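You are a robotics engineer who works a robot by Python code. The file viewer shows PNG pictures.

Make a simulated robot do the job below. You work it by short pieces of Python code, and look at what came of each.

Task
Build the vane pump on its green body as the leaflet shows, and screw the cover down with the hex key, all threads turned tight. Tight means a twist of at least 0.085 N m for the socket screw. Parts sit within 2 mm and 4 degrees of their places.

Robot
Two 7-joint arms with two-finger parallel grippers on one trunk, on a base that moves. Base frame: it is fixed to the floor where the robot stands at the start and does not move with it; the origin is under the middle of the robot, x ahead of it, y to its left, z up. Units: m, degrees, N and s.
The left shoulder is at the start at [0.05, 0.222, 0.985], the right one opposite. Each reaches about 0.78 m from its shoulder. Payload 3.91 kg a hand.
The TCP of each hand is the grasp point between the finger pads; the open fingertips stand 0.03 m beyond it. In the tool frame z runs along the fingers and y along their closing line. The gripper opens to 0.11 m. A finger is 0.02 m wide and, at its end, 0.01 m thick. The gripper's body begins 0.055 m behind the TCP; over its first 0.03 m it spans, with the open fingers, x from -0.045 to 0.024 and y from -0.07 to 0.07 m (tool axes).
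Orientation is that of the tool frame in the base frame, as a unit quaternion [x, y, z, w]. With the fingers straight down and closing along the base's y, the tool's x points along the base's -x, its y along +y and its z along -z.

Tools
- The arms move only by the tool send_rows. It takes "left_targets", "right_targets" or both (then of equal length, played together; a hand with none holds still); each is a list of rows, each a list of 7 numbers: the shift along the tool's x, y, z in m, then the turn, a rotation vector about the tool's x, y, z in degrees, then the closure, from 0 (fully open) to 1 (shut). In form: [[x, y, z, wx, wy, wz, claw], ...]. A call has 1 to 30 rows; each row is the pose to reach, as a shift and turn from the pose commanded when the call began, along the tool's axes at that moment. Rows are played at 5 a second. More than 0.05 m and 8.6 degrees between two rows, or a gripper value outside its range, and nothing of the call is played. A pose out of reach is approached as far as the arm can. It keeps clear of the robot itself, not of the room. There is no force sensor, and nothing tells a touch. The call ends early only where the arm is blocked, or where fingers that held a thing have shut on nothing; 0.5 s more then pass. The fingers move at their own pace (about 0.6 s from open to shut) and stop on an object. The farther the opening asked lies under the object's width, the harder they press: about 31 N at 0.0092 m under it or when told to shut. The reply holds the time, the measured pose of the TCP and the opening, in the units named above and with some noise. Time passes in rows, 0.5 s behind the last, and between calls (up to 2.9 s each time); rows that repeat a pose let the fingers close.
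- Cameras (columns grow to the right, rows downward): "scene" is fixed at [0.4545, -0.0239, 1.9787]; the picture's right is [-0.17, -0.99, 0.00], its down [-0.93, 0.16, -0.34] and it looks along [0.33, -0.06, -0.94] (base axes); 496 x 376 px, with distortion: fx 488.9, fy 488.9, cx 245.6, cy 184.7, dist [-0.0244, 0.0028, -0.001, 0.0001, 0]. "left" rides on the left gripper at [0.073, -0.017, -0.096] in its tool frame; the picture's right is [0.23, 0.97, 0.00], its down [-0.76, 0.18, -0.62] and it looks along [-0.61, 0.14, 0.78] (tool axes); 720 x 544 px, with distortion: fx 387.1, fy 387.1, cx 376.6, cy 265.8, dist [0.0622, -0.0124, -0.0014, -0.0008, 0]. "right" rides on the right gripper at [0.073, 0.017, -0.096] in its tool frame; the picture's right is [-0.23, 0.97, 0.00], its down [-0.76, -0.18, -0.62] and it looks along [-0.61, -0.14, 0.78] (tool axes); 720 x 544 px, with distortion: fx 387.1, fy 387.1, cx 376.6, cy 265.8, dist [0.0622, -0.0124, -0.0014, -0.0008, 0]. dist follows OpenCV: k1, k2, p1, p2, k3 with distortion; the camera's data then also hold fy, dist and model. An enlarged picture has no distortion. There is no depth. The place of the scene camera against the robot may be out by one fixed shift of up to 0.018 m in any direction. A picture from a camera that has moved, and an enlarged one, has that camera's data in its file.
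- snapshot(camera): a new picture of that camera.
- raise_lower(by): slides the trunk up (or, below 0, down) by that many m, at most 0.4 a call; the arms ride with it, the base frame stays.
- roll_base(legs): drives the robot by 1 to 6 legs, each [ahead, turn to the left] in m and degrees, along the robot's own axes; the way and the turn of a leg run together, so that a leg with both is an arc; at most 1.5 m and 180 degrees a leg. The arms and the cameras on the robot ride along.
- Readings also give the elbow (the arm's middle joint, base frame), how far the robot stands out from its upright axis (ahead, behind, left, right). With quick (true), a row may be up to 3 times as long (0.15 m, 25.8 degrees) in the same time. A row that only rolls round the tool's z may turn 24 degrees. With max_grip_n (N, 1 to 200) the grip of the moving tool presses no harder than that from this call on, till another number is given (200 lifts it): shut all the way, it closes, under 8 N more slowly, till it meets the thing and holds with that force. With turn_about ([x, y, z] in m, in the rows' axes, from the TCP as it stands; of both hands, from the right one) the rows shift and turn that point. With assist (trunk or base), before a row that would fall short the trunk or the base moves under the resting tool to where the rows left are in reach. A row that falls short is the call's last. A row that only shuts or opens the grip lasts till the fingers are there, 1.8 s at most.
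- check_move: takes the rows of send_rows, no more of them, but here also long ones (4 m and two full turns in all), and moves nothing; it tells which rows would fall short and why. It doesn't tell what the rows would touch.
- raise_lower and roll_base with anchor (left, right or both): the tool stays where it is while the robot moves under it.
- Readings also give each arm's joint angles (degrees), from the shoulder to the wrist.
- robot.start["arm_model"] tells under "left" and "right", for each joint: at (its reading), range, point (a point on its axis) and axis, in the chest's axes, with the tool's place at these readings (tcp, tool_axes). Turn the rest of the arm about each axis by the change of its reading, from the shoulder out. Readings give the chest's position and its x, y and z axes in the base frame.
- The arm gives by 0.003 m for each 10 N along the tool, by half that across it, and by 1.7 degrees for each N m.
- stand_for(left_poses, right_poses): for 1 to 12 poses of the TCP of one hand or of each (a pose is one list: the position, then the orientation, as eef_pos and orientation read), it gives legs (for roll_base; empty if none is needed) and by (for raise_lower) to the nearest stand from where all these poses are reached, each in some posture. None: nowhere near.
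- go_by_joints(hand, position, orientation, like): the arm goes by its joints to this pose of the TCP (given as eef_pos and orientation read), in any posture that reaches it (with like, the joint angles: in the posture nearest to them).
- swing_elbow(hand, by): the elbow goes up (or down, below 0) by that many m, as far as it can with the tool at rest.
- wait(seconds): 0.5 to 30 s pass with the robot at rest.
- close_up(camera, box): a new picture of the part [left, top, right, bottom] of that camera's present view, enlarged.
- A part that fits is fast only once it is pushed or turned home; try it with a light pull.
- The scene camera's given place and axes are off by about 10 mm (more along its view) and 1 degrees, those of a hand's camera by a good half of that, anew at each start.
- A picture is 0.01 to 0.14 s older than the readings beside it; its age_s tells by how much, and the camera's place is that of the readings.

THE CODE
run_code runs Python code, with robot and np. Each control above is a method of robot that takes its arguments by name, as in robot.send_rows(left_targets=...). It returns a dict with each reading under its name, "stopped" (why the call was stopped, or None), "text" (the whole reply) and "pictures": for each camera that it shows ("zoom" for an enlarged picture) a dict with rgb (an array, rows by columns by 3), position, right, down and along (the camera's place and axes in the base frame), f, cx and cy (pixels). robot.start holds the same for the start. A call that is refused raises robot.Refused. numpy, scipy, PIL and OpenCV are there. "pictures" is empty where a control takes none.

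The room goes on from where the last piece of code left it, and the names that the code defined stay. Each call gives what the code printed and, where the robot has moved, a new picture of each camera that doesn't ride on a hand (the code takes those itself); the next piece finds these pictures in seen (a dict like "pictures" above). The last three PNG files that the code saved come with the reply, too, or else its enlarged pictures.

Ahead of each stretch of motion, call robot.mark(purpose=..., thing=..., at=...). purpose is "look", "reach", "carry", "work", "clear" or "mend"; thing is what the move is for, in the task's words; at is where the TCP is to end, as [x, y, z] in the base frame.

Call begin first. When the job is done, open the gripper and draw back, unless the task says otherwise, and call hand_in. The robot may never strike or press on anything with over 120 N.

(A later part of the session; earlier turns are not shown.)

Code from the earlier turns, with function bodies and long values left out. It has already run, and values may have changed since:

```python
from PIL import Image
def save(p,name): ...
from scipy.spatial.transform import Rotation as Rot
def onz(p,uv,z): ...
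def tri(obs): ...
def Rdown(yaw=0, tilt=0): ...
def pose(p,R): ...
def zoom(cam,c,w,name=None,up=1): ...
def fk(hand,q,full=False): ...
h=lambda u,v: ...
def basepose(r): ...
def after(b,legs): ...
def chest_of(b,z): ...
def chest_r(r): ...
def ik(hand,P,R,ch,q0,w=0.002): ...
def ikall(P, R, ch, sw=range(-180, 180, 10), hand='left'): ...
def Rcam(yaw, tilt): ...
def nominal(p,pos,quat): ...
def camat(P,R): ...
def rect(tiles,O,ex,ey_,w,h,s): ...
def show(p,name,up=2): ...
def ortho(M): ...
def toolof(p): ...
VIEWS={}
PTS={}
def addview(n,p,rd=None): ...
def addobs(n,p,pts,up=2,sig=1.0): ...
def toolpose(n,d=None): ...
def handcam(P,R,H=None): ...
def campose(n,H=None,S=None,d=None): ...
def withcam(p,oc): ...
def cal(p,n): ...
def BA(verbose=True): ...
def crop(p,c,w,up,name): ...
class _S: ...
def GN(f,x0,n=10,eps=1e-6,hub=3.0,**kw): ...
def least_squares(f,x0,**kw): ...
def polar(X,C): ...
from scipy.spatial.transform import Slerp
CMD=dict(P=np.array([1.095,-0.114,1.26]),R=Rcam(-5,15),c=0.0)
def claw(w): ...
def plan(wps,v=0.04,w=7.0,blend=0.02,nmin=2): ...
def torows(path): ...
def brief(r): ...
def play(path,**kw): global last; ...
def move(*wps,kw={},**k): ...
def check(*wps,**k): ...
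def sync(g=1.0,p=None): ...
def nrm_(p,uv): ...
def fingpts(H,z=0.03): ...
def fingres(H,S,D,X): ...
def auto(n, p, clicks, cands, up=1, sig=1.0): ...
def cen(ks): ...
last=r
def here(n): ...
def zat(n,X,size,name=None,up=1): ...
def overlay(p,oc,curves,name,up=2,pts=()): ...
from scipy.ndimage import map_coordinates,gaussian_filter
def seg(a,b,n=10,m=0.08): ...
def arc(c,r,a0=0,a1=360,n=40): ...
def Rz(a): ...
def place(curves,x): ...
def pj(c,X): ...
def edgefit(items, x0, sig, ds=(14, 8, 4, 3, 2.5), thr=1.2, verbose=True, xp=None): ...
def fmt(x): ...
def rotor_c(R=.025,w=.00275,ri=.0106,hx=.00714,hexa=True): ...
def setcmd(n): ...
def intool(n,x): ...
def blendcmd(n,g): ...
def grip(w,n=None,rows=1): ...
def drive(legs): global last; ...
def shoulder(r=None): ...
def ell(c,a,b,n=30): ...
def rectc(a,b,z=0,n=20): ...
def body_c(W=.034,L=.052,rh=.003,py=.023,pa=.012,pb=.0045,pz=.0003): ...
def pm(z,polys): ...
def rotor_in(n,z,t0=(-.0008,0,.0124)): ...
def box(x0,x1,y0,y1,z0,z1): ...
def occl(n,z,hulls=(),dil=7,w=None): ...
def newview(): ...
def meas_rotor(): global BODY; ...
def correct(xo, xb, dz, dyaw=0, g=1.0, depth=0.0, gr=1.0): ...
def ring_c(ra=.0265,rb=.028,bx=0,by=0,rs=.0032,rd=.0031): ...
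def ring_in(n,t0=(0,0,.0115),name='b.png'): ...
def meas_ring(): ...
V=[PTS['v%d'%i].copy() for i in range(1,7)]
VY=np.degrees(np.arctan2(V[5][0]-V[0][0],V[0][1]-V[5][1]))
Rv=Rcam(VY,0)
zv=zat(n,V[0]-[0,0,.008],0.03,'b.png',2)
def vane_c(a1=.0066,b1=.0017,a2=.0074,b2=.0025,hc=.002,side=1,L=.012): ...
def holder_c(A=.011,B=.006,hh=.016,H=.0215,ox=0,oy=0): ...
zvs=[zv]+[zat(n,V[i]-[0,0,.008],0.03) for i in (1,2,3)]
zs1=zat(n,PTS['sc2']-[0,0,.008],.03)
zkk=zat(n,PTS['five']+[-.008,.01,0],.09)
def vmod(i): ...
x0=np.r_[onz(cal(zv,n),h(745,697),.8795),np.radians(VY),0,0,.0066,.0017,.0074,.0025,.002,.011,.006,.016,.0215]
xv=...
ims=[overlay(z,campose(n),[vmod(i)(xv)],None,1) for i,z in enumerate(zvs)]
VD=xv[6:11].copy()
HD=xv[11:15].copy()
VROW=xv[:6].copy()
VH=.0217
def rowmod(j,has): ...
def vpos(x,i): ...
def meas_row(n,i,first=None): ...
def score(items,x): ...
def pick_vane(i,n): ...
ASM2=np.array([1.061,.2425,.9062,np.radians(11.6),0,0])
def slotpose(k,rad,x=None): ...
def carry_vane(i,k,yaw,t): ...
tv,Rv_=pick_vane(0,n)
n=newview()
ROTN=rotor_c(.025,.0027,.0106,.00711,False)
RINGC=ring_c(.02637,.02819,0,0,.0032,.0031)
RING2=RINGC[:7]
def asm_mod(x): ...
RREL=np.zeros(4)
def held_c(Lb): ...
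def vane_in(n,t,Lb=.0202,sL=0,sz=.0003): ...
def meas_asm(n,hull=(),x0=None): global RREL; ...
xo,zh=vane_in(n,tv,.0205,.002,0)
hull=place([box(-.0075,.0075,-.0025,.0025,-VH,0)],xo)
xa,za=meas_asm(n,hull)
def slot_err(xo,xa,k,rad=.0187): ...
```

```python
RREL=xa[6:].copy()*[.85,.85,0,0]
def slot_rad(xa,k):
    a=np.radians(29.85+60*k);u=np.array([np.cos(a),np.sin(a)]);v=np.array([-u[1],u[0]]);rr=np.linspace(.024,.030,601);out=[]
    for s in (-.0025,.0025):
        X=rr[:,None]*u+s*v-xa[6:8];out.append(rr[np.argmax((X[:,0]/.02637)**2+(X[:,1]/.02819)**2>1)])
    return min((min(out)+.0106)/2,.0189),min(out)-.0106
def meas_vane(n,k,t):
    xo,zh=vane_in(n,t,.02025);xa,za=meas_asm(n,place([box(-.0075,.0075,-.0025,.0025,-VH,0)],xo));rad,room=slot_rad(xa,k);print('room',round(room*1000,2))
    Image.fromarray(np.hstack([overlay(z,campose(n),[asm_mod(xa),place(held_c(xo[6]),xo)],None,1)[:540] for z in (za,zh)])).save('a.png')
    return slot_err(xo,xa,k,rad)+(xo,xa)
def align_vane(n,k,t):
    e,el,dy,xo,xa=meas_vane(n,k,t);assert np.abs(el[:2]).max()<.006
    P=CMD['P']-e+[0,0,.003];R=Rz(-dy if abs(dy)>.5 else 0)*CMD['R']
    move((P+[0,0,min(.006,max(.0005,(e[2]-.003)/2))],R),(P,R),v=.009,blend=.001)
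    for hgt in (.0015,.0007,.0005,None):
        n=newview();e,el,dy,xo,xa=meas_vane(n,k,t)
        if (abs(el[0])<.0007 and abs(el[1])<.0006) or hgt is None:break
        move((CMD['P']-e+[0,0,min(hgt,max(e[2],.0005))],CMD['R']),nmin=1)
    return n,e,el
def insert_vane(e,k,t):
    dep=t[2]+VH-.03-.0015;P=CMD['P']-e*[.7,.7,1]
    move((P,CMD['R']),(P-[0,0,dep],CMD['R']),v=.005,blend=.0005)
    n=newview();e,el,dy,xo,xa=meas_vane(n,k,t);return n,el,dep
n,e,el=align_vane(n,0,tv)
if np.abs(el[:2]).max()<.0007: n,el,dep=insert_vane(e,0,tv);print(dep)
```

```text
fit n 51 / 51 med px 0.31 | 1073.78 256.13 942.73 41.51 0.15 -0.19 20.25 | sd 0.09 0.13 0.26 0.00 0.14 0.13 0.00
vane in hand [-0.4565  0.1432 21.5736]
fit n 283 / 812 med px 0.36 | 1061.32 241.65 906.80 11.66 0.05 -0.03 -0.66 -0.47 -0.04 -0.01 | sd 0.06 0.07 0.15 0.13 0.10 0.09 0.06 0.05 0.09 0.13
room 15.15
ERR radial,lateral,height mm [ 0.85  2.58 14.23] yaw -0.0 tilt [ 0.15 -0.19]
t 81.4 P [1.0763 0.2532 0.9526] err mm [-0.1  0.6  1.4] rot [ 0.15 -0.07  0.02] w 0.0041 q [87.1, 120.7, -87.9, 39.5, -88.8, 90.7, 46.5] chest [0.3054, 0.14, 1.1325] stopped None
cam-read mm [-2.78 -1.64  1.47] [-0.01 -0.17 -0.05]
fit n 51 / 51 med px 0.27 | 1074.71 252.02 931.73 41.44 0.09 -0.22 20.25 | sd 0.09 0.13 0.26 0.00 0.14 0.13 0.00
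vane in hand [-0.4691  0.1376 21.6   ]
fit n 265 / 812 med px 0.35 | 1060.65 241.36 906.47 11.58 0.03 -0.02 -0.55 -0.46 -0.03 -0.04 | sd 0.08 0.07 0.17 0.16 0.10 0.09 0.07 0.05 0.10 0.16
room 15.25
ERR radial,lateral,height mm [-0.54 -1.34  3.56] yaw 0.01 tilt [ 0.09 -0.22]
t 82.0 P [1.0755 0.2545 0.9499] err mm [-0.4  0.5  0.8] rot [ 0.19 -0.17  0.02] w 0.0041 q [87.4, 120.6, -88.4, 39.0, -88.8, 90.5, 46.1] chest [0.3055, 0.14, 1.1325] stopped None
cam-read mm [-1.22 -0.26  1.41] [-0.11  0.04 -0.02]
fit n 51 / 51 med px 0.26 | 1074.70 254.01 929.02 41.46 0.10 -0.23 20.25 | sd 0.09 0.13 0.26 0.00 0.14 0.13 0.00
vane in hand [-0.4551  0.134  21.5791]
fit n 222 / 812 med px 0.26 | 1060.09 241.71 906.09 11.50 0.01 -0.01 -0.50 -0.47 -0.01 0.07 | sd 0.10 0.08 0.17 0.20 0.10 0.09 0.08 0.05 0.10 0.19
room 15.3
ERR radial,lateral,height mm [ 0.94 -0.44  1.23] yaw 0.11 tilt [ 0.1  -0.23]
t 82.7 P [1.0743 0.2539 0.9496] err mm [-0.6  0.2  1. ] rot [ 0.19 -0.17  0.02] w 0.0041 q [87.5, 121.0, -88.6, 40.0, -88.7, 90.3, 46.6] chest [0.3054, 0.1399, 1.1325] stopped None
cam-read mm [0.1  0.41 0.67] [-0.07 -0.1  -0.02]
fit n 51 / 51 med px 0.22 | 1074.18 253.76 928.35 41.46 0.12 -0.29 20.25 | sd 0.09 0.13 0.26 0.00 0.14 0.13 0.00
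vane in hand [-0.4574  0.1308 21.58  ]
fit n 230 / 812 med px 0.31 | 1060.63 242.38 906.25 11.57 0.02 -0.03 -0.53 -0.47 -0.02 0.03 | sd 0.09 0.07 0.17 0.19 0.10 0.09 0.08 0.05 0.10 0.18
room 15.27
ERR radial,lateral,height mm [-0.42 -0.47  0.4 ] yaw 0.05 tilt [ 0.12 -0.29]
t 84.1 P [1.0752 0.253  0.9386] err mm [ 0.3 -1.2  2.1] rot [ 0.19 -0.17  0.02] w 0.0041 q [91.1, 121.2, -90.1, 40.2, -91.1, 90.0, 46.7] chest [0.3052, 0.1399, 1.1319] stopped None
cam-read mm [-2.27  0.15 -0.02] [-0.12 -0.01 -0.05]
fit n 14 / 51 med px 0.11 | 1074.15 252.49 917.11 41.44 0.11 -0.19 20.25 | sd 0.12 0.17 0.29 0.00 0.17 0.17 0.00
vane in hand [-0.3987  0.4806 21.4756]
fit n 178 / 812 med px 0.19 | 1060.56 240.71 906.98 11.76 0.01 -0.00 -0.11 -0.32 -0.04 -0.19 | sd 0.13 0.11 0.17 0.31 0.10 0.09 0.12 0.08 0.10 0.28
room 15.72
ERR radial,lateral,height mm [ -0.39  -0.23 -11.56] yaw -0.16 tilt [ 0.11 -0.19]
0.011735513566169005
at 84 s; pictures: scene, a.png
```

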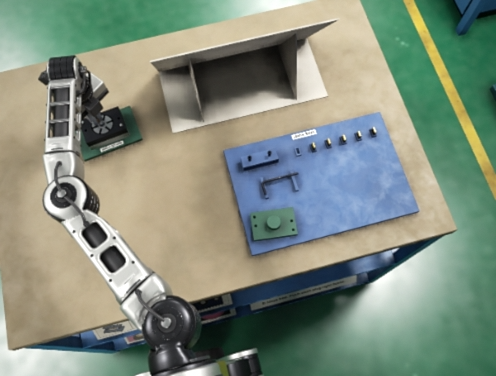

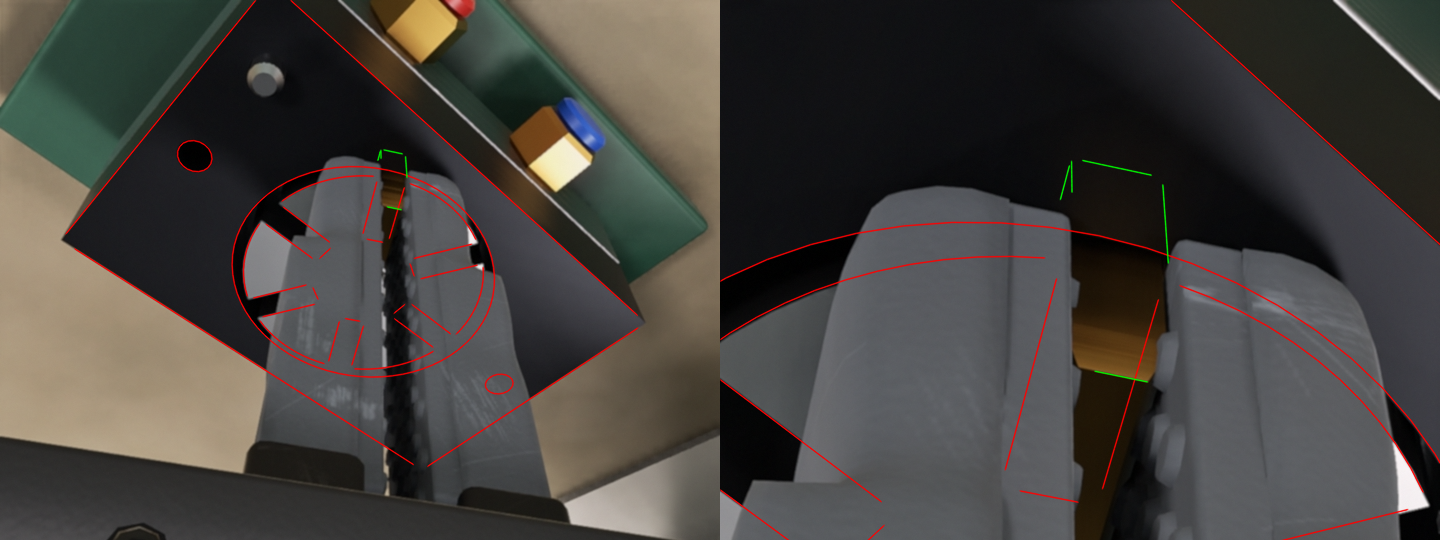

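```python
def release_vane(i):
    robot.mark(purpose='clear',thing='vane %d'%(i+1),at=[float(a) for a in CMD['P']+[0,0,.05]])
    grip(0.02,200);n=newview();xa,za=meas_asm(n);z=zoom('left',(388,215),110,'b.png',2);return n,xa,z
n,xa,z=release_vane(0)
```

```text
t 84.6 P [1.0752 0.253  0.9387] err mm [ 0.3 -1.2  2.2] rot [ 0.19 -0.17  0.02] w 0.0198 q [91.0, 121.2, -90.1, 40.4, -91.1, 90.0, 46.8] chest [0.3054, 0.14, 1.1319] stopped None
cam-read mm [-2.28  0.09 -0.04] [-0.1  -0.01 -0.05]
fit n 239 / 812 med px 0.43 | 1060.59 240.66 907.09 11.71 -0.02 -0.02 -0.18 -0.23 -0.06 -0.15 | sd 0.07 0.10 0.17 0.11 0.10 0.10 0.07 0.08 0.09 0.13
at 85 s; pictures: scene, b.png
```

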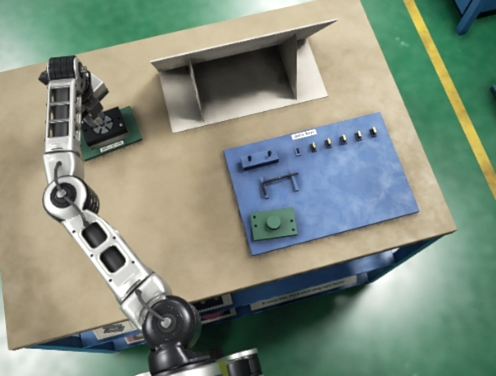

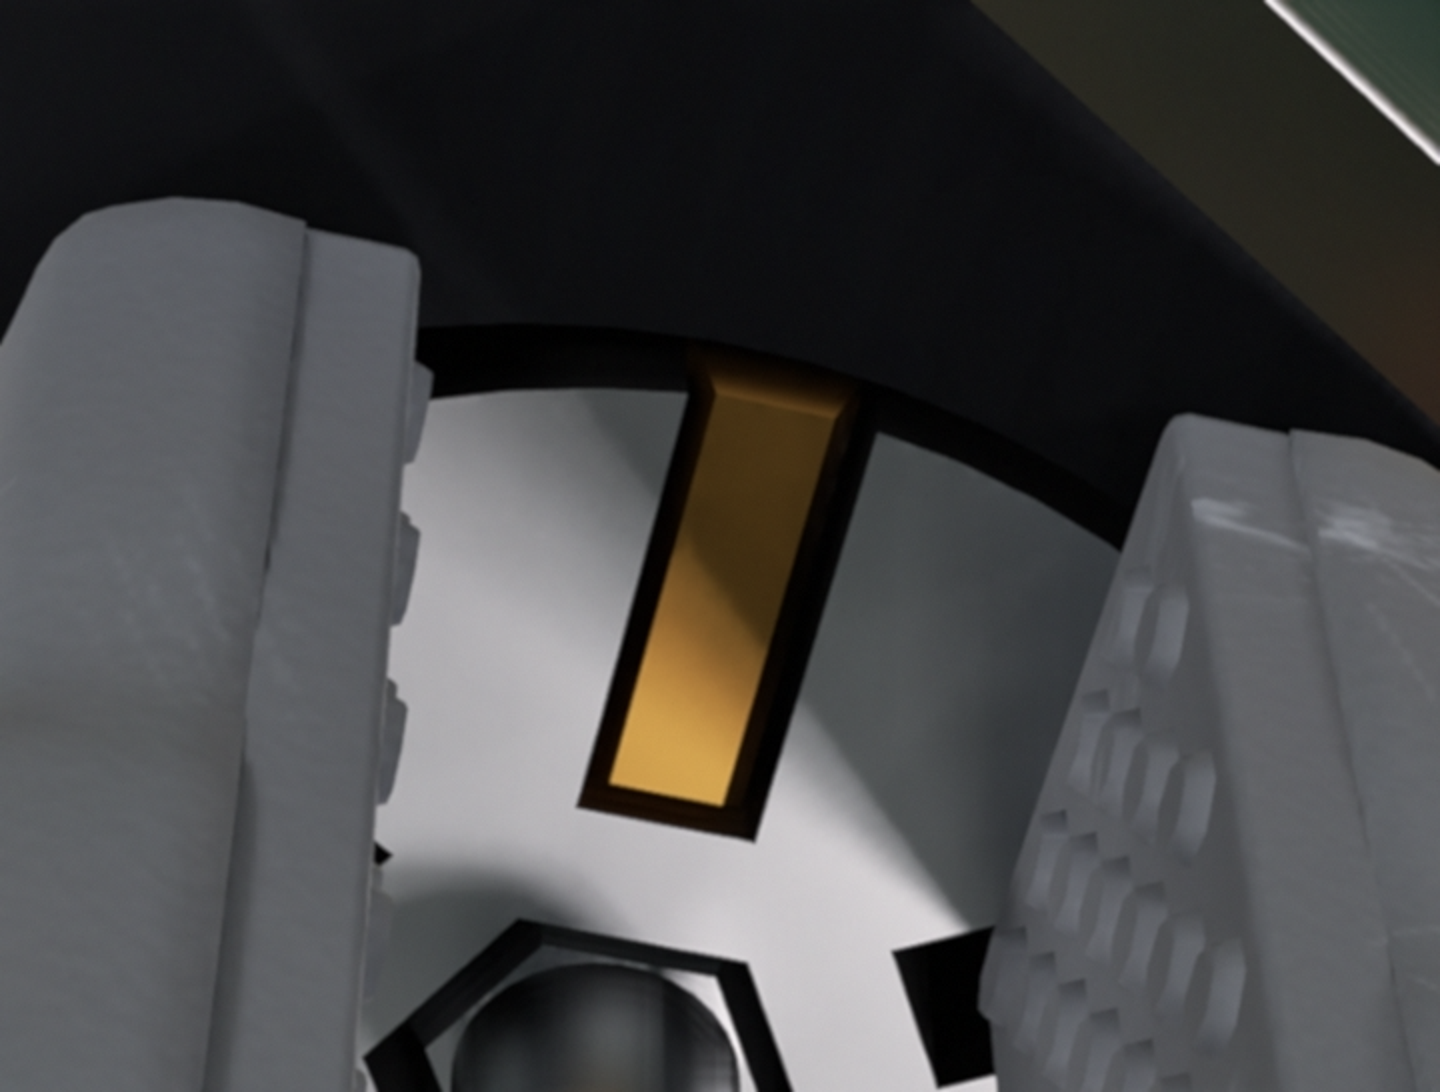

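```python
RREL=xa[6:].copy()*[.85,.85,0,0];ASM2[:3]=[1.0607,.2415,.9065]
def goto_vane(i):
    X=vpos(VROW,i);robot.mark(purpose='reach',thing='vane %d'%(i+1),at=[float(a) for a in X+[0,0,.02]])
    sync(0.3);P0=CMD['P'].copy();R0=CMD['R'];Rm=Slerp([0,1],Rot.concatenate([R0,Rv]))(0.4)
    wps=[(P0+[0,0,.045],R0),([0.91,0.18,.99],Rm),(X+[-.005,.025,.085],Rv),(X+[0,0,.07],Rv),(X+[0,0,.05],Rv)]
    t=check(*wps);assert t.startswith('every'),t
    move(*wps,v=.045,blend=.016);return newview()
def align_vane(n,k,t):
    e,el,dy,xo,xa=meas_vane(n,k,t);assert np.abs(el[:2]).max()<.006
    P=CMD['P']-e*[.85,.85,1]+[0,0,.0025];R=Rz(-dy if abs(dy)>.6 else 0)*CMD['R']
    move((P+[0,0,min(.006,max(.0005,(e[2]-.003)/2))],R),(P,R),v=.009,blend=.001)
    for hgt in (.0012,.0007,.0005,None):
        n=newview();e,el,dy,xo,xa=meas_vane(n,k,t)
        if (abs(el[0])<.0008 and abs(el[1])<.0007) or hgt is None:break
        move((CMD['P']-e*[.75,.75,1]+[0,0,min(hgt,max(e[2],.0005))],CMD['R']),nmin=1)
    return n,e,el
def finish_vane(i,k,tv):
    global RREL
    n,e,el=align_vane(newview(),k,tv);assert np.abs(el[:2]).max()<.0008
    n,el,dep=insert_vane(e,k,tv);assert el[2]<-.007
    n,xa,z=release_vane(i);RREL=xa[6:].copy()*[.85,.85,0,1];ASM2[3]=xa[3]
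n=goto_vane(1)
tv,_=pick_vane(1,n)
r=carry_vane(1,1,101.5,tv)
finish_vane(1,1,tv)
```

```text
t 88.7 P [ 0.9153 -0.2669  0.93  ] err mm [ 0.5 -0.4 -1.1] rot [-0.11 -0.   -0.22] w 0.0201 q [83.9, 69.8, -82.8, 56.6, -92.5, 90.0, 76.5] chest [0.3055, 0.1401, 1.1326] stopped None
cam-read mm [-2.03  0.83  1.6 ] [ 0.1  -0.08 -0.01]
fit n 377 / 382 med px 0.2 | 912.48 -225.92 880.98 3.91 -0.02 -0.01 | sd 0.04 0.01 0.07 0.02 0.04 0.06
vane in tool [ 0.9167 -0.652  49.8083] score 5.71
act-cmd [-0.53  0.02 -0.26] [-0.05 -0.05 -0.22]
t 89.8 P [ 0.9147 -0.265   0.903 ] err mm [-0.5  0.8  2. ] rot [0.  0.  0.1] w 0.0201 q [80.3, 69.8, -83.3, 56.4, -91.5, 86.0, 76.9] chest [0.3054, 0.14, 1.1326] stopped None
cam-read mm [-1.23  1.29  0.34] [-0.02 -0.05  0.07]
fit n 356 / 382 med px 0.2 | 911.69 -225.37 880.50 3.79 0.03 0.05 | sd 0.05 0.02 0.08 0.02 0.04 0.07
vane in tool [ 0.1715  0.9413 22.7001] score 5.75
t 90.7 P [ 0.9142 -0.2654  0.8996] err mm [-1.2  1.4  1.3] rot [0.  0.  0.1] w 0.0201 q [79.9, 69.3, -83.3, 55.7, -91.3, 85.6, 76.5] chest [0.3054, 0.1399, 1.1326] stopped None
cam-read mm [ 0.18 -0.52 -0.19] [-0.11 -0.1   0.12]
fit n 351 / 382 med px 0.25 | 911.24 -225.40 880.58 3.83 -0.00 0.02 | sd 0.04 0.02 0.07 0.02 0.04 0.07
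vane in tool [-0.369  -0.3987 18.9251] score 5.78
t 91.4 P [ 0.9143 -0.2649  0.8994] err mm [-1.1  1.9  1.1] rot [0.  0.  0.1] w 0.0043 q [79.8, 69.5, -83.3, 55.9, -91.3, 85.5, 76.5] chest [0.3054, 0.1399, 1.1326] stopped None
t 96.7 P [1.0567 0.2602 0.9615] err mm [-0.2  0.   1.4] rot [-0.02  0.16 -0.14] w 0.004 q [89.0, 126.4, -85.7, 48.6, -91.9, 93.1, 109.8] chest [0.3043, 0.1402, 1.1311] stopped None
cam-read mm [ 0.35 -0.12 -0.83] [0.12 0.04 0.07]
fit n 50 / 51 med px 0.13 | 1057.00 259.60 942.11 101.40 -0.01 0.16 20.25 | sd 0.09 0.14 0.26 0.00 0.11 0.16 0.00
vane in hand [-0.5828  0.0724 18.969 ]
fit n 270 / 812 med px 0.3 | 1060.63 241.07 906.86 11.72 -0.04 0.02 0.10 -0.37 -0.03 -0.16 | sd 0.04 0.09 0.16 0.13 0.10 0.10 0.04 0.07 0.09 0.13
room 17.08
ERR radial,lateral,height mm [-0.01 -0.1  13.56] yaw -0.17 tilt [-0.01  0.16]
t 97.7 P [1.0556 0.2605 0.9503] err mm [-1.2  0.3  1.2] rot [-0.02  0.16 -0.14] w 0.004 q [90.5, 126.8, -87.9, 49.3, -91.8, 91.8, 110.1] chest [0.3043, 0.1403, 1.1311] stopped None
cam-read mm [ 0.36 -0.16 -1.  ] [ 0.06 -0.05  0.03]
fit n 48 / 51 med px 0.11 | 1055.95 259.88 930.84 101.37 -0.04 0.10 20.25 | sd 0.09 0.14 0.26 0.00 0.10 0.16 0.00
vane in hand [-0.5762  0.1009 18.9603]
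fit n 190 / 812 med px 0.21 | 1060.67 241.21 907.02 11.64 -0.02 -0.01 0.12 -0.27 -0.00 -0.13 | sd 0.04 0.12 0.19 0.23 0.10 0.11 0.05 0.09 0.10 0.21
room 17.18
ERR radial,lateral,height mm [0.33 0.95 2.11] yaw -0.11 tilt [-0.04  0.1 ]
t 98.2 P [1.0571 0.2608 0.9471] err mm [-0.5  0.7 -1.1] rot [-0.02  0.16 -0.14] w 0.004 q [90.6, 126.5, -88.1, 48.7, -91.8, 91.7, 109.8] chest [0.3044, 0.1402, 1.1311] stopped None
cam-read mm [-0.   -0.98  2.35] [ 0.07 -0.01  0.12]
fit n 49 / 51 med px 0.12 | 1057.26 259.78 929.32 101.43 -0.02 0.12 20.25 | sd 0.09 0.14 0.26 0.00 0.10 0.16 0.00
vane in hand [-0.5745  0.1008 18.9591]
fit n 198 / 812 med px 0.21 | 1060.88 241.28 906.66 11.69 -0.01 0.00 0.12 -0.26 -0.00 -0.11 | sd 0.04 0.13 0.18 0.22 0.10 0.11 0.05 0.10 0.10 0.20
room 17.19
ERR radial,lateral,height mm [-0.05 -0.1   0.96] yaw -0.12 tilt [-0.02  0.12]
t 99.4 P [1.0577 0.2598 0.9379] err mm [ 0.2 -0.3 -0.2] rot [-0.02  0.16 -0.14] w 0.004 q [91.8, 126.5, -89.9, 48.8, -91.8, 90.6, 109.9] chest [0.3044, 0.1403, 1.1311] stopped None
cam-read mm [-0.78 -0.11  1.25] [0.12 0.08 0.1 ]
fit n 17 / 51 med px 0.09 | 1057.64 259.30 919.62 101.42 0.06 0.20 20.25 | sd 0.10 0.16 0.28 0.00 0.17 0.17 0.00
vane in hand [-0.5319  0.3013 18.8997]
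fit n 162 / 812 med px 0.21 | 1061.21 240.69 906.33 11.65 -0.03 0.02 0.11 -0.23 -0.00 -0.07 | sd 0.05 0.16 0.18 0.27 0.10 0.11 0.05 0.13 0.10 0.25
room 17.23
ERR radial,lateral,height mm [ 0.08 -0.14 -8.4 ] yaw -0.08 tilt [0.06 0.2 ]
t 100.0 P [1.0592 0.2595 0.9387] err mm [ 1.7 -0.6  0.6] rot [-0.02  0.16 -0.14] w 0.02 q [91.8, 126.4, -89.9, 48.5, -91.8, 90.6, 109.7] chest [0.3043, 0.1403, 1.1311] stopped None
cam-read mm [-1.78  0.35  0.47] [0.1  0.07 0.09]
fit n 225 / 812 med px 0.4 | 1061.77 240.55 906.66 11.74 -0.03 0.00 -0.00 -0.31 -0.02 -0.15 | sd 0.06 0.11 0.16 0.13 0.09 0.11 0.07 0.08 0.09 0.14
at 100 s; pictures: scene, a.png, b.png
```

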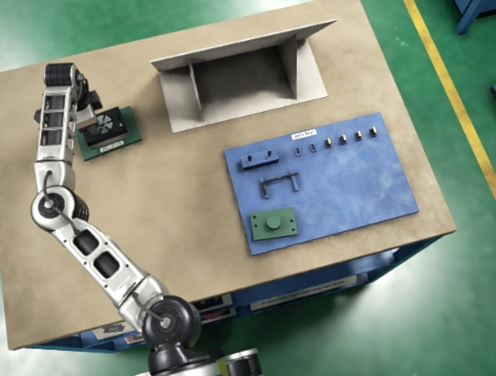

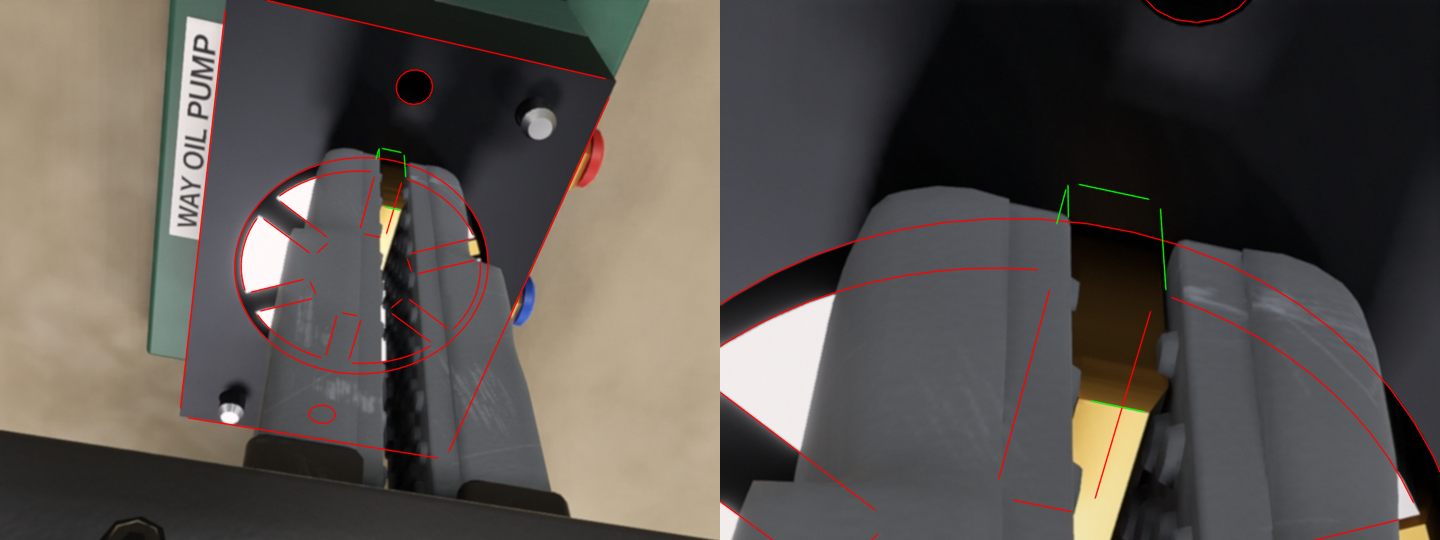

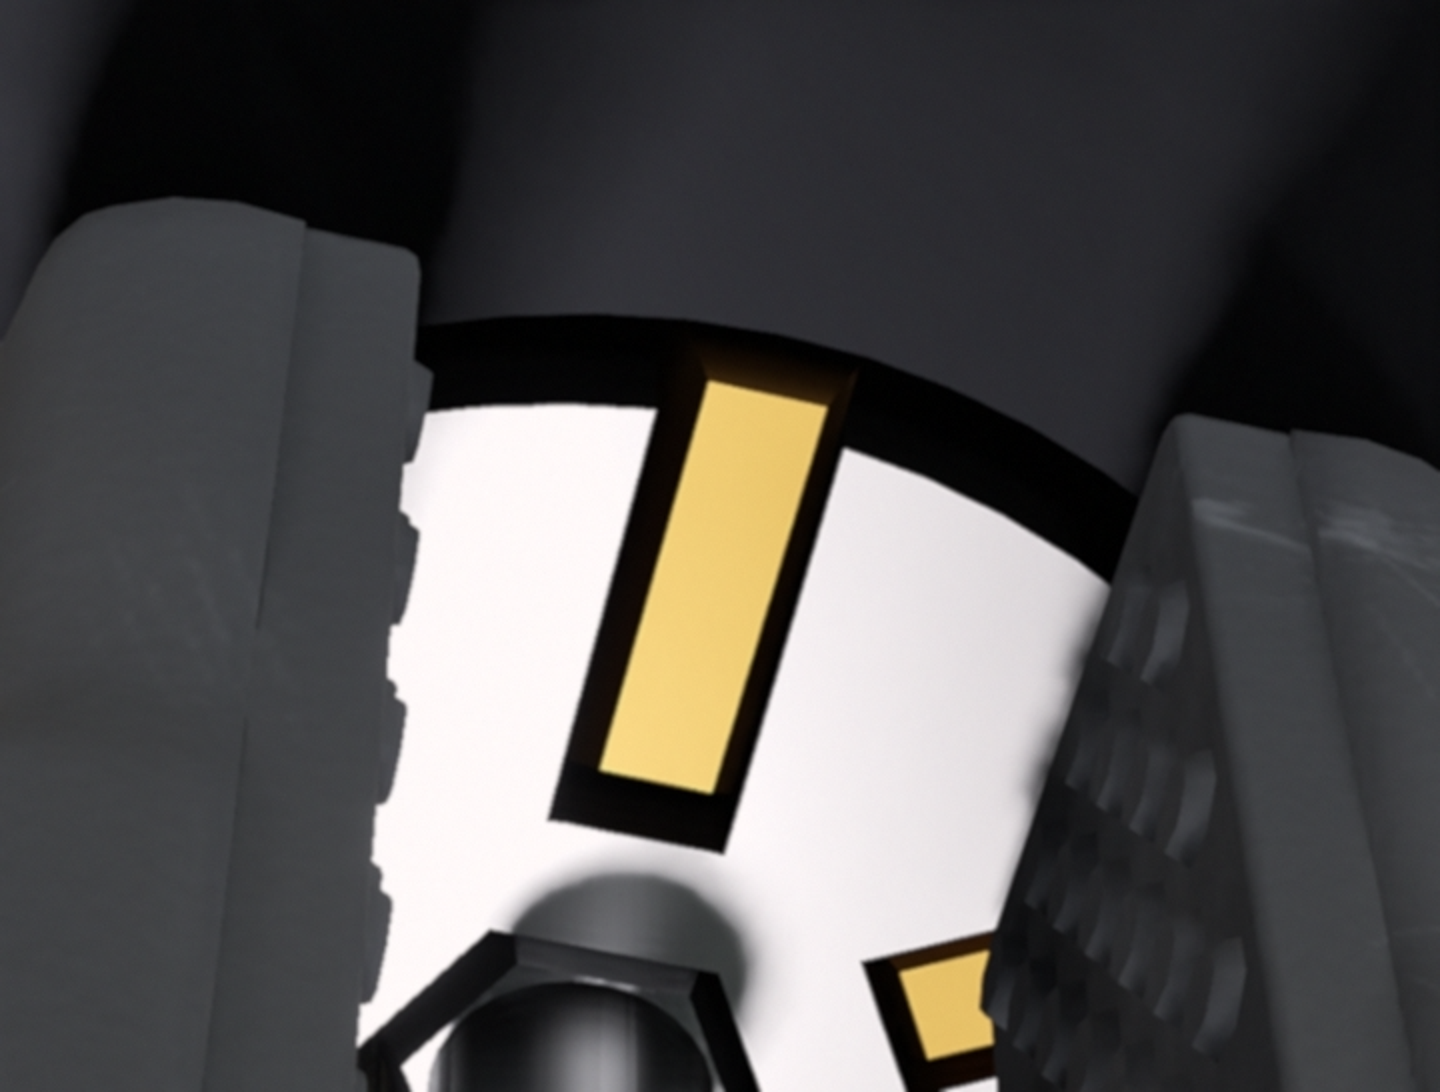

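```python
def pick_vane(i,n):
    xi=meas_row(n,i);blendcmd(n,0.8);Rg=Rcam(np.degrees(xi[3]),0);G=xi[:3]+[0,-.0005,.019]
    move((G+[0,0,.014],Rg),(G,Rg),v=.016,blend=.003)
    n=newview();xi=meas_row(n,i);t,Rr=intool(n,xi)
    if abs(t[1])>.0011 or abs(t[0])>.0022 or not .0175<t[2]<.0232:
        move((CMD['P']+.75*CMD['R'].apply(t-[0,0,.0205]),CMD['R']),nmin=1);n=newview();xi=meas_row(n,i);t,Rr=intool(n,xi)
    assert abs(t[1])<.0015
    r=grip(0.0,20);assert .003<r['left_gripper_width']<.0056
    return t,Rr
n=goto_vane(2)
tv,_=pick_vane(2,n)
r=carry_vane(2,5,-18.5,tv)
finish_vane(2,5,tv)
```

```text
t 104.4 P [ 0.9187 -0.3067  0.9332] err mm [ 1.2 -0.3  2.1] rot [0.34 0.13 0.35] w 0.02 q [86.2, 57.9, -83.0, 37.9, -94.2, 91.0, 70.1] chest [0.3057, 0.141, 1.129] stopped None
cam-read mm [-3.17  1.04  0.44] [-0.12  0.06 -0.04]
fit n 419 / 422 med px 0.19 | 911.41 -225.30 880.62 3.92 0.02 0.06 | sd 0.03 0.01 0.05 0.01 0.03 0.07
vane in tool [-0.0267 -0.8253 52.8389] score 5.73
act-cmd [-0.4   0.24  2.37] [0.27 0.16 0.33]
t 105.7 P [ 0.9188 -0.3078  0.8983] err mm [ 1.9 -2.2 -1.3] rot [ 0.11  0.12 -0.25] w 0.02 q [81.5, 57.5, -82.8, 37.2, -92.8, 86.5, 69.4] chest [0.3056, 0.141, 1.129] stopped None
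cam-read mm [-3.64  1.02 -0.21] [-0.09 -0.12  0.05]
fit n 389 / 422 med px 0.26 | 911.27 -226.63 880.48 3.85 0.00 0.02 | sd 0.03 0.01 0.04 0.01 0.02 0.07
vane in tool [-0.2658 -0.8417 17.722 ] score 5.79
t 106.5 P [ 0.9176 -0.3068  0.897 ] err mm [ 0.7 -1.2 -2.6] rot [ 0.02 -0.46 -0.25] w 0.0038 q [81.4, 58.0, -82.8, 38.4, -93.0, 86.2, 70.1] chest [0.3056, 0.141, 1.129] stopped None
t 111.6 P [1.0772 0.2371 0.9591] err mm [-1.5  1.6  0.2] rot [0.   0.   0.08] w 0.0041 q [88.1, 119.3, -85.1, 40.0, -91.9, 92.8, -11.6] chest [0.3055, 0.141, 1.1286] stopped None
cam-read mm [-0.66  0.14  0.01] [-0.02 -0.07 -0.11]
fit n 45 / 51 med px 0.23 | 1076.18 237.16 941.37 -18.48 0.01 -0.02 20.25 | sd 0.16 0.05 0.27 0.00 0.15 0.11 0.00
vane in hand [-0.6659  0.2239 17.7375]
fit n 307 / 812 med px 0.29 | 1059.25 242.38 906.22 11.76 0.03 -0.01 -0.25 -0.04 -0.03 -0.12 | sd 0.07 0.04 0.13 0.13 0.09 0.10 0.06 0.05 0.09 0.13
room 15.73
ERR radial,lateral,height mm [-0.75  0.4  13.44] yaw -0.1 tilt [ 0.01 -0.02]
t 112.7 P [1.0796 0.2346 0.9459] err mm [ 0.4 -0.4 -2.1] rot [-0.13 -0.09  0.08] w 0.0041 q [90.2, 119.3, -88.1, 40.1, -91.5, 91.2, -11.5] chest [0.3057, 0.141, 1.1286] stopped None
cam-read mm [-2.82  1.84 -0.55] [-0.06  0.   -0.1 ]
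fit n 45 / 51 med px 0.14 | 1077.56 235.47 927.96 -18.47 -0.14 -0.11 20.25 | sd 0.16 0.05 0.27 0.00 0.15 0.11 0.00
vane in hand [-0.6243  0.2079 17.6702]
fit n 223 / 812 med px 0.24 | 1060.13 241.63 906.26 11.65 0.01 0.00 -0.20 -0.14 0.01 -0.06 | sd 0.11 0.06 0.14 0.23 0.09 0.10 0.08 0.07 0.10 0.21
room 15.82
ERR radial,lateral,height mm [ 0.03 -0.35 -0.01] yaw 0.03 tilt [-0.14 -0.11]
t 113.6 P [1.0787 0.2372 0.9387] err mm [-0.6  2.  -1.4] rot [-0.11  0.02  0.08] w 0.0041 q [91.2, 118.9, -89.7, 39.4, -91.3, 90.4, -11.9] chest [0.3056, 0.1409, 1.1287] stopped None
cam-read mm [-0.19  0.61  1.01] [ 0.12 -0.01 -0.06]
fit n 23 / 51 med px 0.16 | 1077.86 237.28 921.52 -18.45 -0.04 0.01 20.25 | sd 0.19 0.05 0.29 0.00 0.17 0.17 0.00
vane in hand [-0.6328  0.4383 17.6809]
fit n 189 / 812 med px 0.2 | 1059.97 243.29 906.55 11.90 0.03 0.02 -0.32 -0.39 0.01 -0.26 | sd 0.14 0.07 0.14 0.31 0.09 0.10 0.12 0.09 0.10 0.28
room 15.79
ERR radial,lateral,height mm [ 0.38 -0.13 -6.73] yaw -0.2 tilt [-0.04  0.01]
Traceback (most recent call last):
  File "code55", line 14, in <module>
    finish_vane(2,5,tv)
    ~~~~~~~~~~~^^^^^^^^
  File "code54", line 21, in finish_vane
    n,el,dep=insert_vane(e,k,tv);assert el[2]<-.007
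                                        ^^^^^^^^^^^
AssertionError
at 114 s; pictures: scene, b.png, a.png
```

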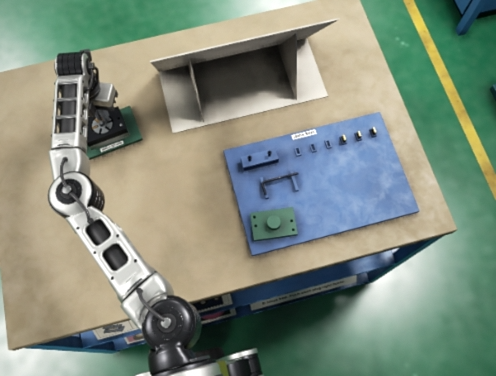

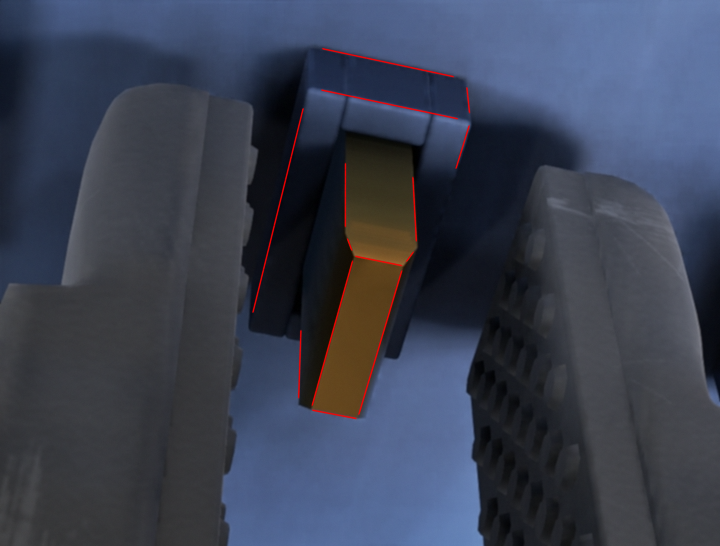

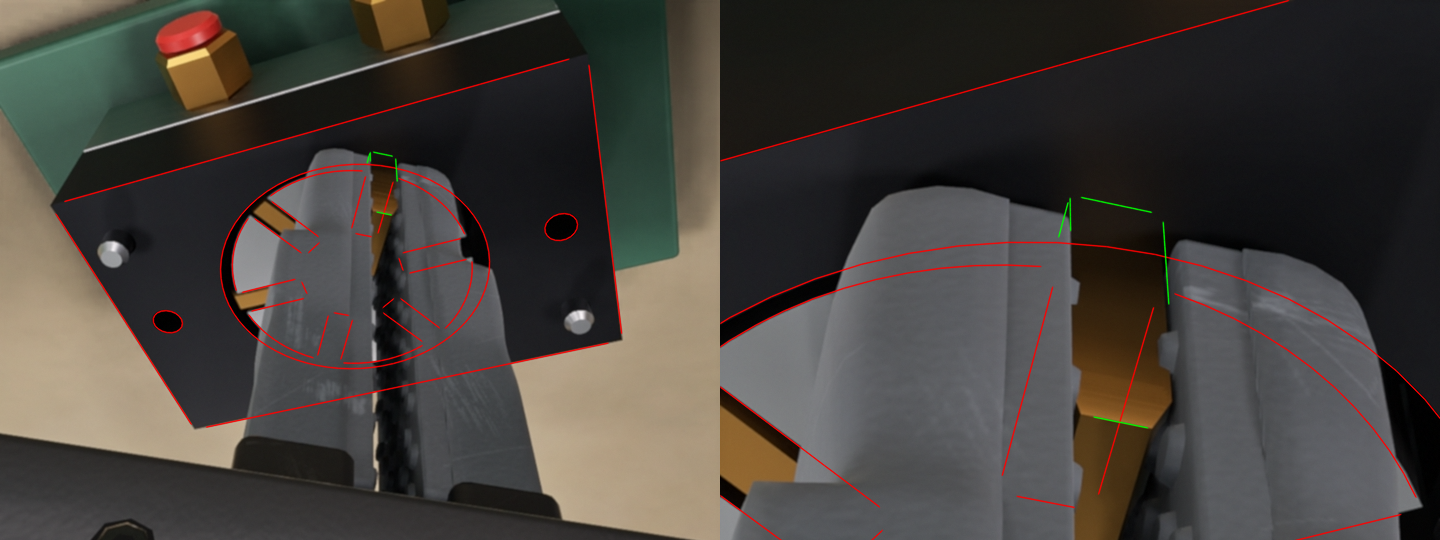

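```python
n,xa,z=release_vane(2);RREL=xa[6:].copy()*[.85,.85,0,1];ASM2[3]=xa[3]
S=shoulder();fw=chest_r(last)[1][:,0]
for d in (0.09,0.10,0.11,0.12):
    Sd=S+fw*d;print(d,[round(float(np.linalg.norm(vpos(VROW,i)+[0,0,.21]-Sd)),4) for i in (3,4,5)],[round(float(np.linalg.norm(slotpose(k,.0187)+[0,0,.27]-Sd)),4) for k in (2,3,4)])
```

```text
t 114.2 P [1.0801 0.2358 0.9384] err mm [ 0.8  0.6 -1.7] rot [-0.11  0.02  0.08] w 0.0199 q [91.3, 118.9, -89.8, 39.4, -91.3, 90.4, -11.9] chest [0.3057, 0.141, 1.1286] stopped None
cam-read mm [-1.7   0.11 -0.27] [ 0.08 -0.07 -0.03]
fit n 230 / 812 med px 0.33 | 1060.57 241.67 906.26 12.27 0.00 0.02 -0.32 -0.23 -0.02 -0.57 | sd 0.11 0.03 0.15 0.11 0.10 0.09 0.08 0.07 0.09 0.13
0.09 [0.529, 0.559, 0.5901] [0.5585, 0.5548, 0.5691]
0.1 [0.5217, 0.5514, 0.5822] [0.5621, 0.5581, 0.5722]
0.11 [0.5145, 0.5438, 0.5744] [0.5659, 0.5615, 0.5754]
0.12 [0.5074, 0.5364, 0.5667] [0.5698, 0.5652, 0.5788]
at 114 s; pictures: scene, b.png
```

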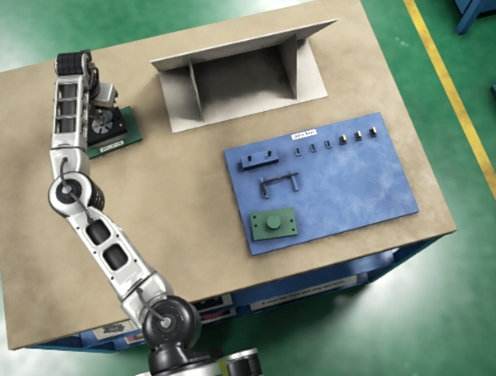

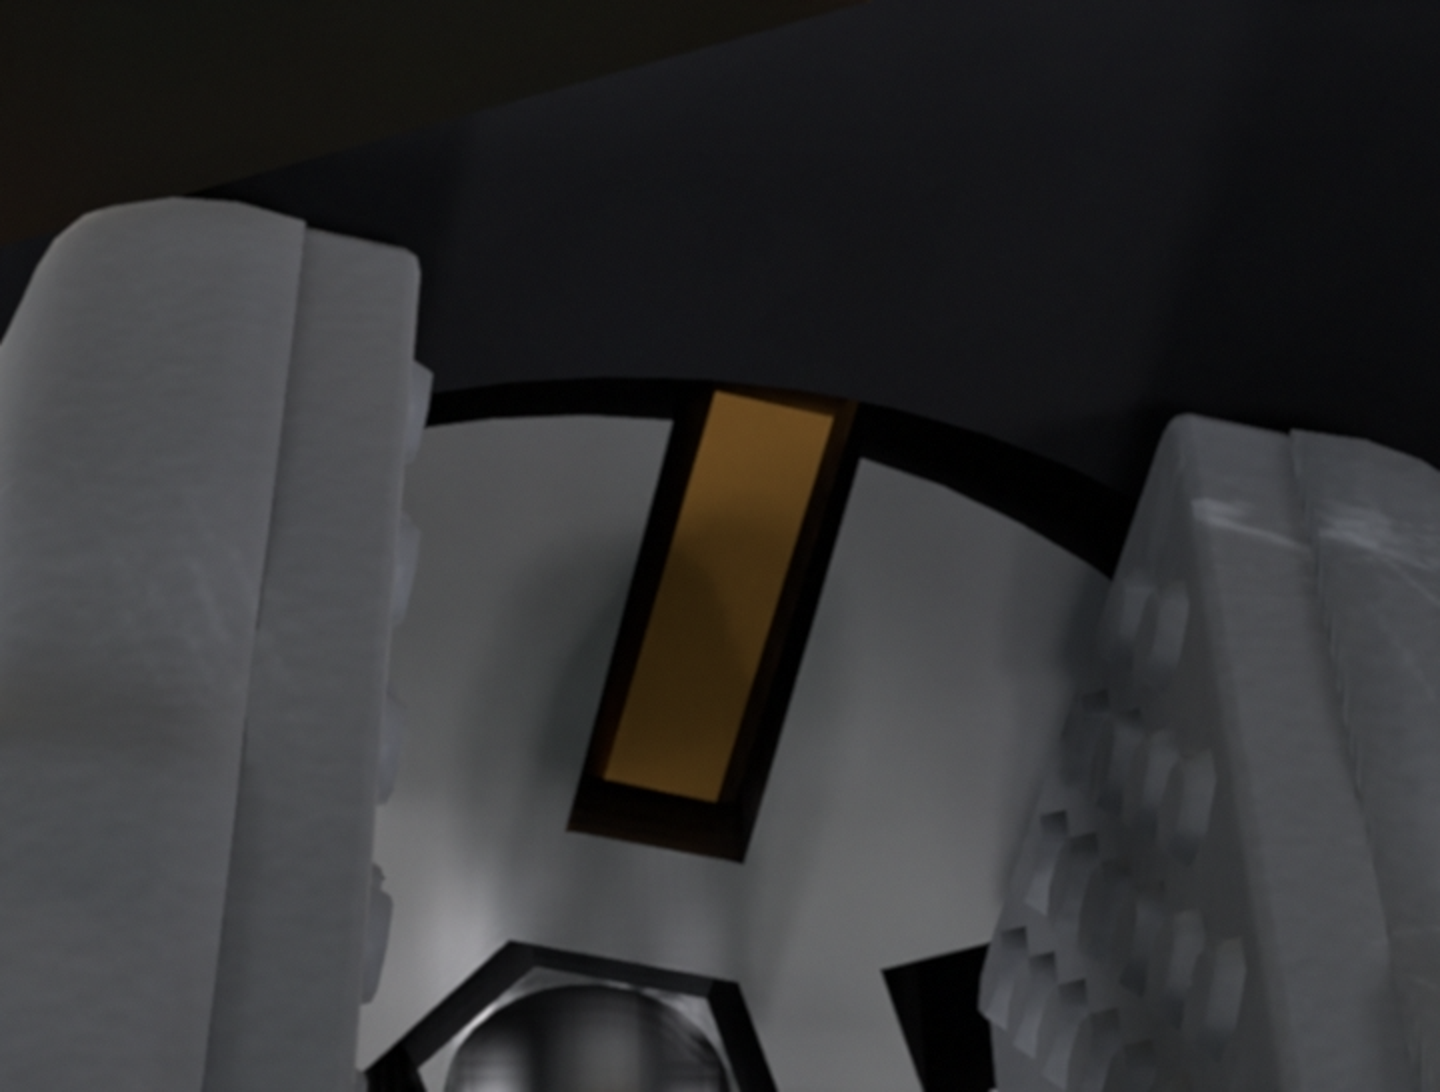

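```python
X=vpos(VROW,3);robot.mark(purpose='reach',thing='vane 4',at=[float(a) for a in X+[0,0,.02]])
sync(0.3);P0=CMD['P'].copy()
move((P0+[0,0,.045],CMD['R']),([0.91,0.18,.99],Rcam(-10,0)),(X+[-.008,.112,.095],Rv),v=.045,blend=.016)
r=drive([[0.112,0]]);assert r['stopped'] is None
S=shoulder();print([round(float(np.linalg.norm(vpos(VROW,i)+[0,0,.21]-S)),4) for i in (3,4,5)],[round(float(np.linalg.norm(slotpose(k,.0187)+[0,0,.27]-S)),4) for k in (2,3,4)])
sync(0.8);move((X+[0,0,.05],Rv),v=.03);n=newview()
def pick_vane(i,n):
    xi=meas_row(n,i);blendcmd(n,0.6);Rg=Rcam(np.degrees(xi[3]),0);G=xi[:3]+[0,-.0002,.020]
    move((G+[0,0,.014],Rg),(G,Rg),v=.016,blend=.003)
    n=newview();xi=meas_row(n,i);t,Rr=intool(n,xi)
    if abs(t[1])>.0011 or abs(t[0])>.0022 or not .018<t[2]<.0232:
        move((CMD['P']+.75*CMD['R'].apply(t-[0,0,.0205]),CMD['R']),nmin=1);n=newview();xi=meas_row(n,i);t,Rr=intool(n,xi)
    assert abs(t[1])<.0015
    r=grip(0.0,20);assert .003<r['left_gripper_width']<.0056
    return t,Rr
def finish_vane(i,k,tv):
    global RREL
    n,e,el=align_vane(newview(),k,tv);assert np.abs(el[:2]).max()<.0008
    n,el,dep=insert_vane(e,k,tv);assert el[2]<-.006
    n,xa,z=release_vane(i);RREL=xa[6:].copy()*[.85,.85,0,1];ASM2[3]=xa[3]
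tv,_=pick_vane(3,n)
r=carry_vane(3,4,np.degrees(ASM2[3])+89.85,tv)
finish_vane(3,4,tv)
```

```text
t 118.1 P [ 0.9115 -0.2357  0.9737] err mm [-0.7 -1.4 -2.4] rot [ 0.   -0.11  0.13] w 0.0199 q [86.7, 76.7, -78.7, 66.4, -94.0, 97.1, 79.4] chest [0.3056, 0.1411, 1.1294] stopped None
t 119.5 P [ 0.9202 -0.3441  0.9735] err mm [-0.8 -0.3 -3.3] rot [-0.14 -0.12  0.05] w 0.0199 q [86.7, 76.8, -78.7, 66.5, -94.0, 97.0, 79.5] chest [0.3131, 0.0295, 1.1304] stopped None
[  0.3131   0.0295 -85.9858] None
[0.5139, 0.5431, 0.5737] [0.566, 0.5616, 0.5755]
t 121.5 P [ 0.9199 -0.3496  0.9316] err mm [-0.3 -3.3  0.5] rot [-0.11 -0.12  0.24] w 0.0199 q [81.2, 76.5, -80.1, 66.2, -92.5, 90.2, 79.5] chest [0.3131, 0.0293, 1.1304] stopped None
cam-read mm [-0.18  3.49  0.38] [ 0.03 -0.08 -0.05]
fit n 418 / 422 med px 0.16 | 911.79 -226.39 880.66 3.88 -0.03 -0.02 | sd 0.04 0.01 0.07 0.01 0.03 0.06
vane in tool [ 0.0859 -1.8306 51.0569] score 5.74
act-cmd [-0.42 -1.53  0.73] [-0.1  -0.17  0.21]
t 122.7 P [ 0.9193 -0.3467  0.9008] err mm [-0.6 -0.4  0.1] rot [ 0.   -0.11 -0.33] w 0.0199 q [77.1, 76.4, -81.2, 66.1, -91.3, 85.4, 79.0] chest [0.3132, 0.0292, 1.1304] stopped None
cam-read mm [-0.55  1.7  -1.32] [ 0.09 -0.03  0.04]
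fit n 397 / 422 med px 0.25 | 911.36 -226.10 880.25 3.88 0.01 -0.03 | sd 0.04 0.01 0.06 0.01 0.02 0.07
vane in tool [ 0.409   0.0196 19.9072] score 5.76
t 124.4 P [ 0.9192 -0.3467  0.9012] err mm [-0.7 -0.4  0.5] rot [ 0.   -0.11 -0.33] w 0.0039 q [77.2, 76.5, -81.2, 66.1, -91.4, 85.5, 79.0] chest [0.3131, 0.0292, 1.1304] stopped None
Traceback (most recent call last):
  File "code57", line 23, in <module>
    r=carry_vane(3,4,np.degrees(ASM2[3])+89.85,tv)
  File "code50", line 50, in carry_vane
    tx=robot.check_move(left_targets=torows(path[:30]))['text'];assert tx.startswith('every'),tx
                                                                       ~~~~~~~~~~~~~^^^^^^^^^
AssertionError: left hand would fall short: row 17, 18, 19, 20 (row 17: joint 2, 6 at its end (1 is at the shoulder); short by 0.032 m and 3.0 degrees; another posture of the arm reaches the last pose; with assist the robot looks for a place from which the rows are in reach)
at 124 s; pictures: scene, b.png
```

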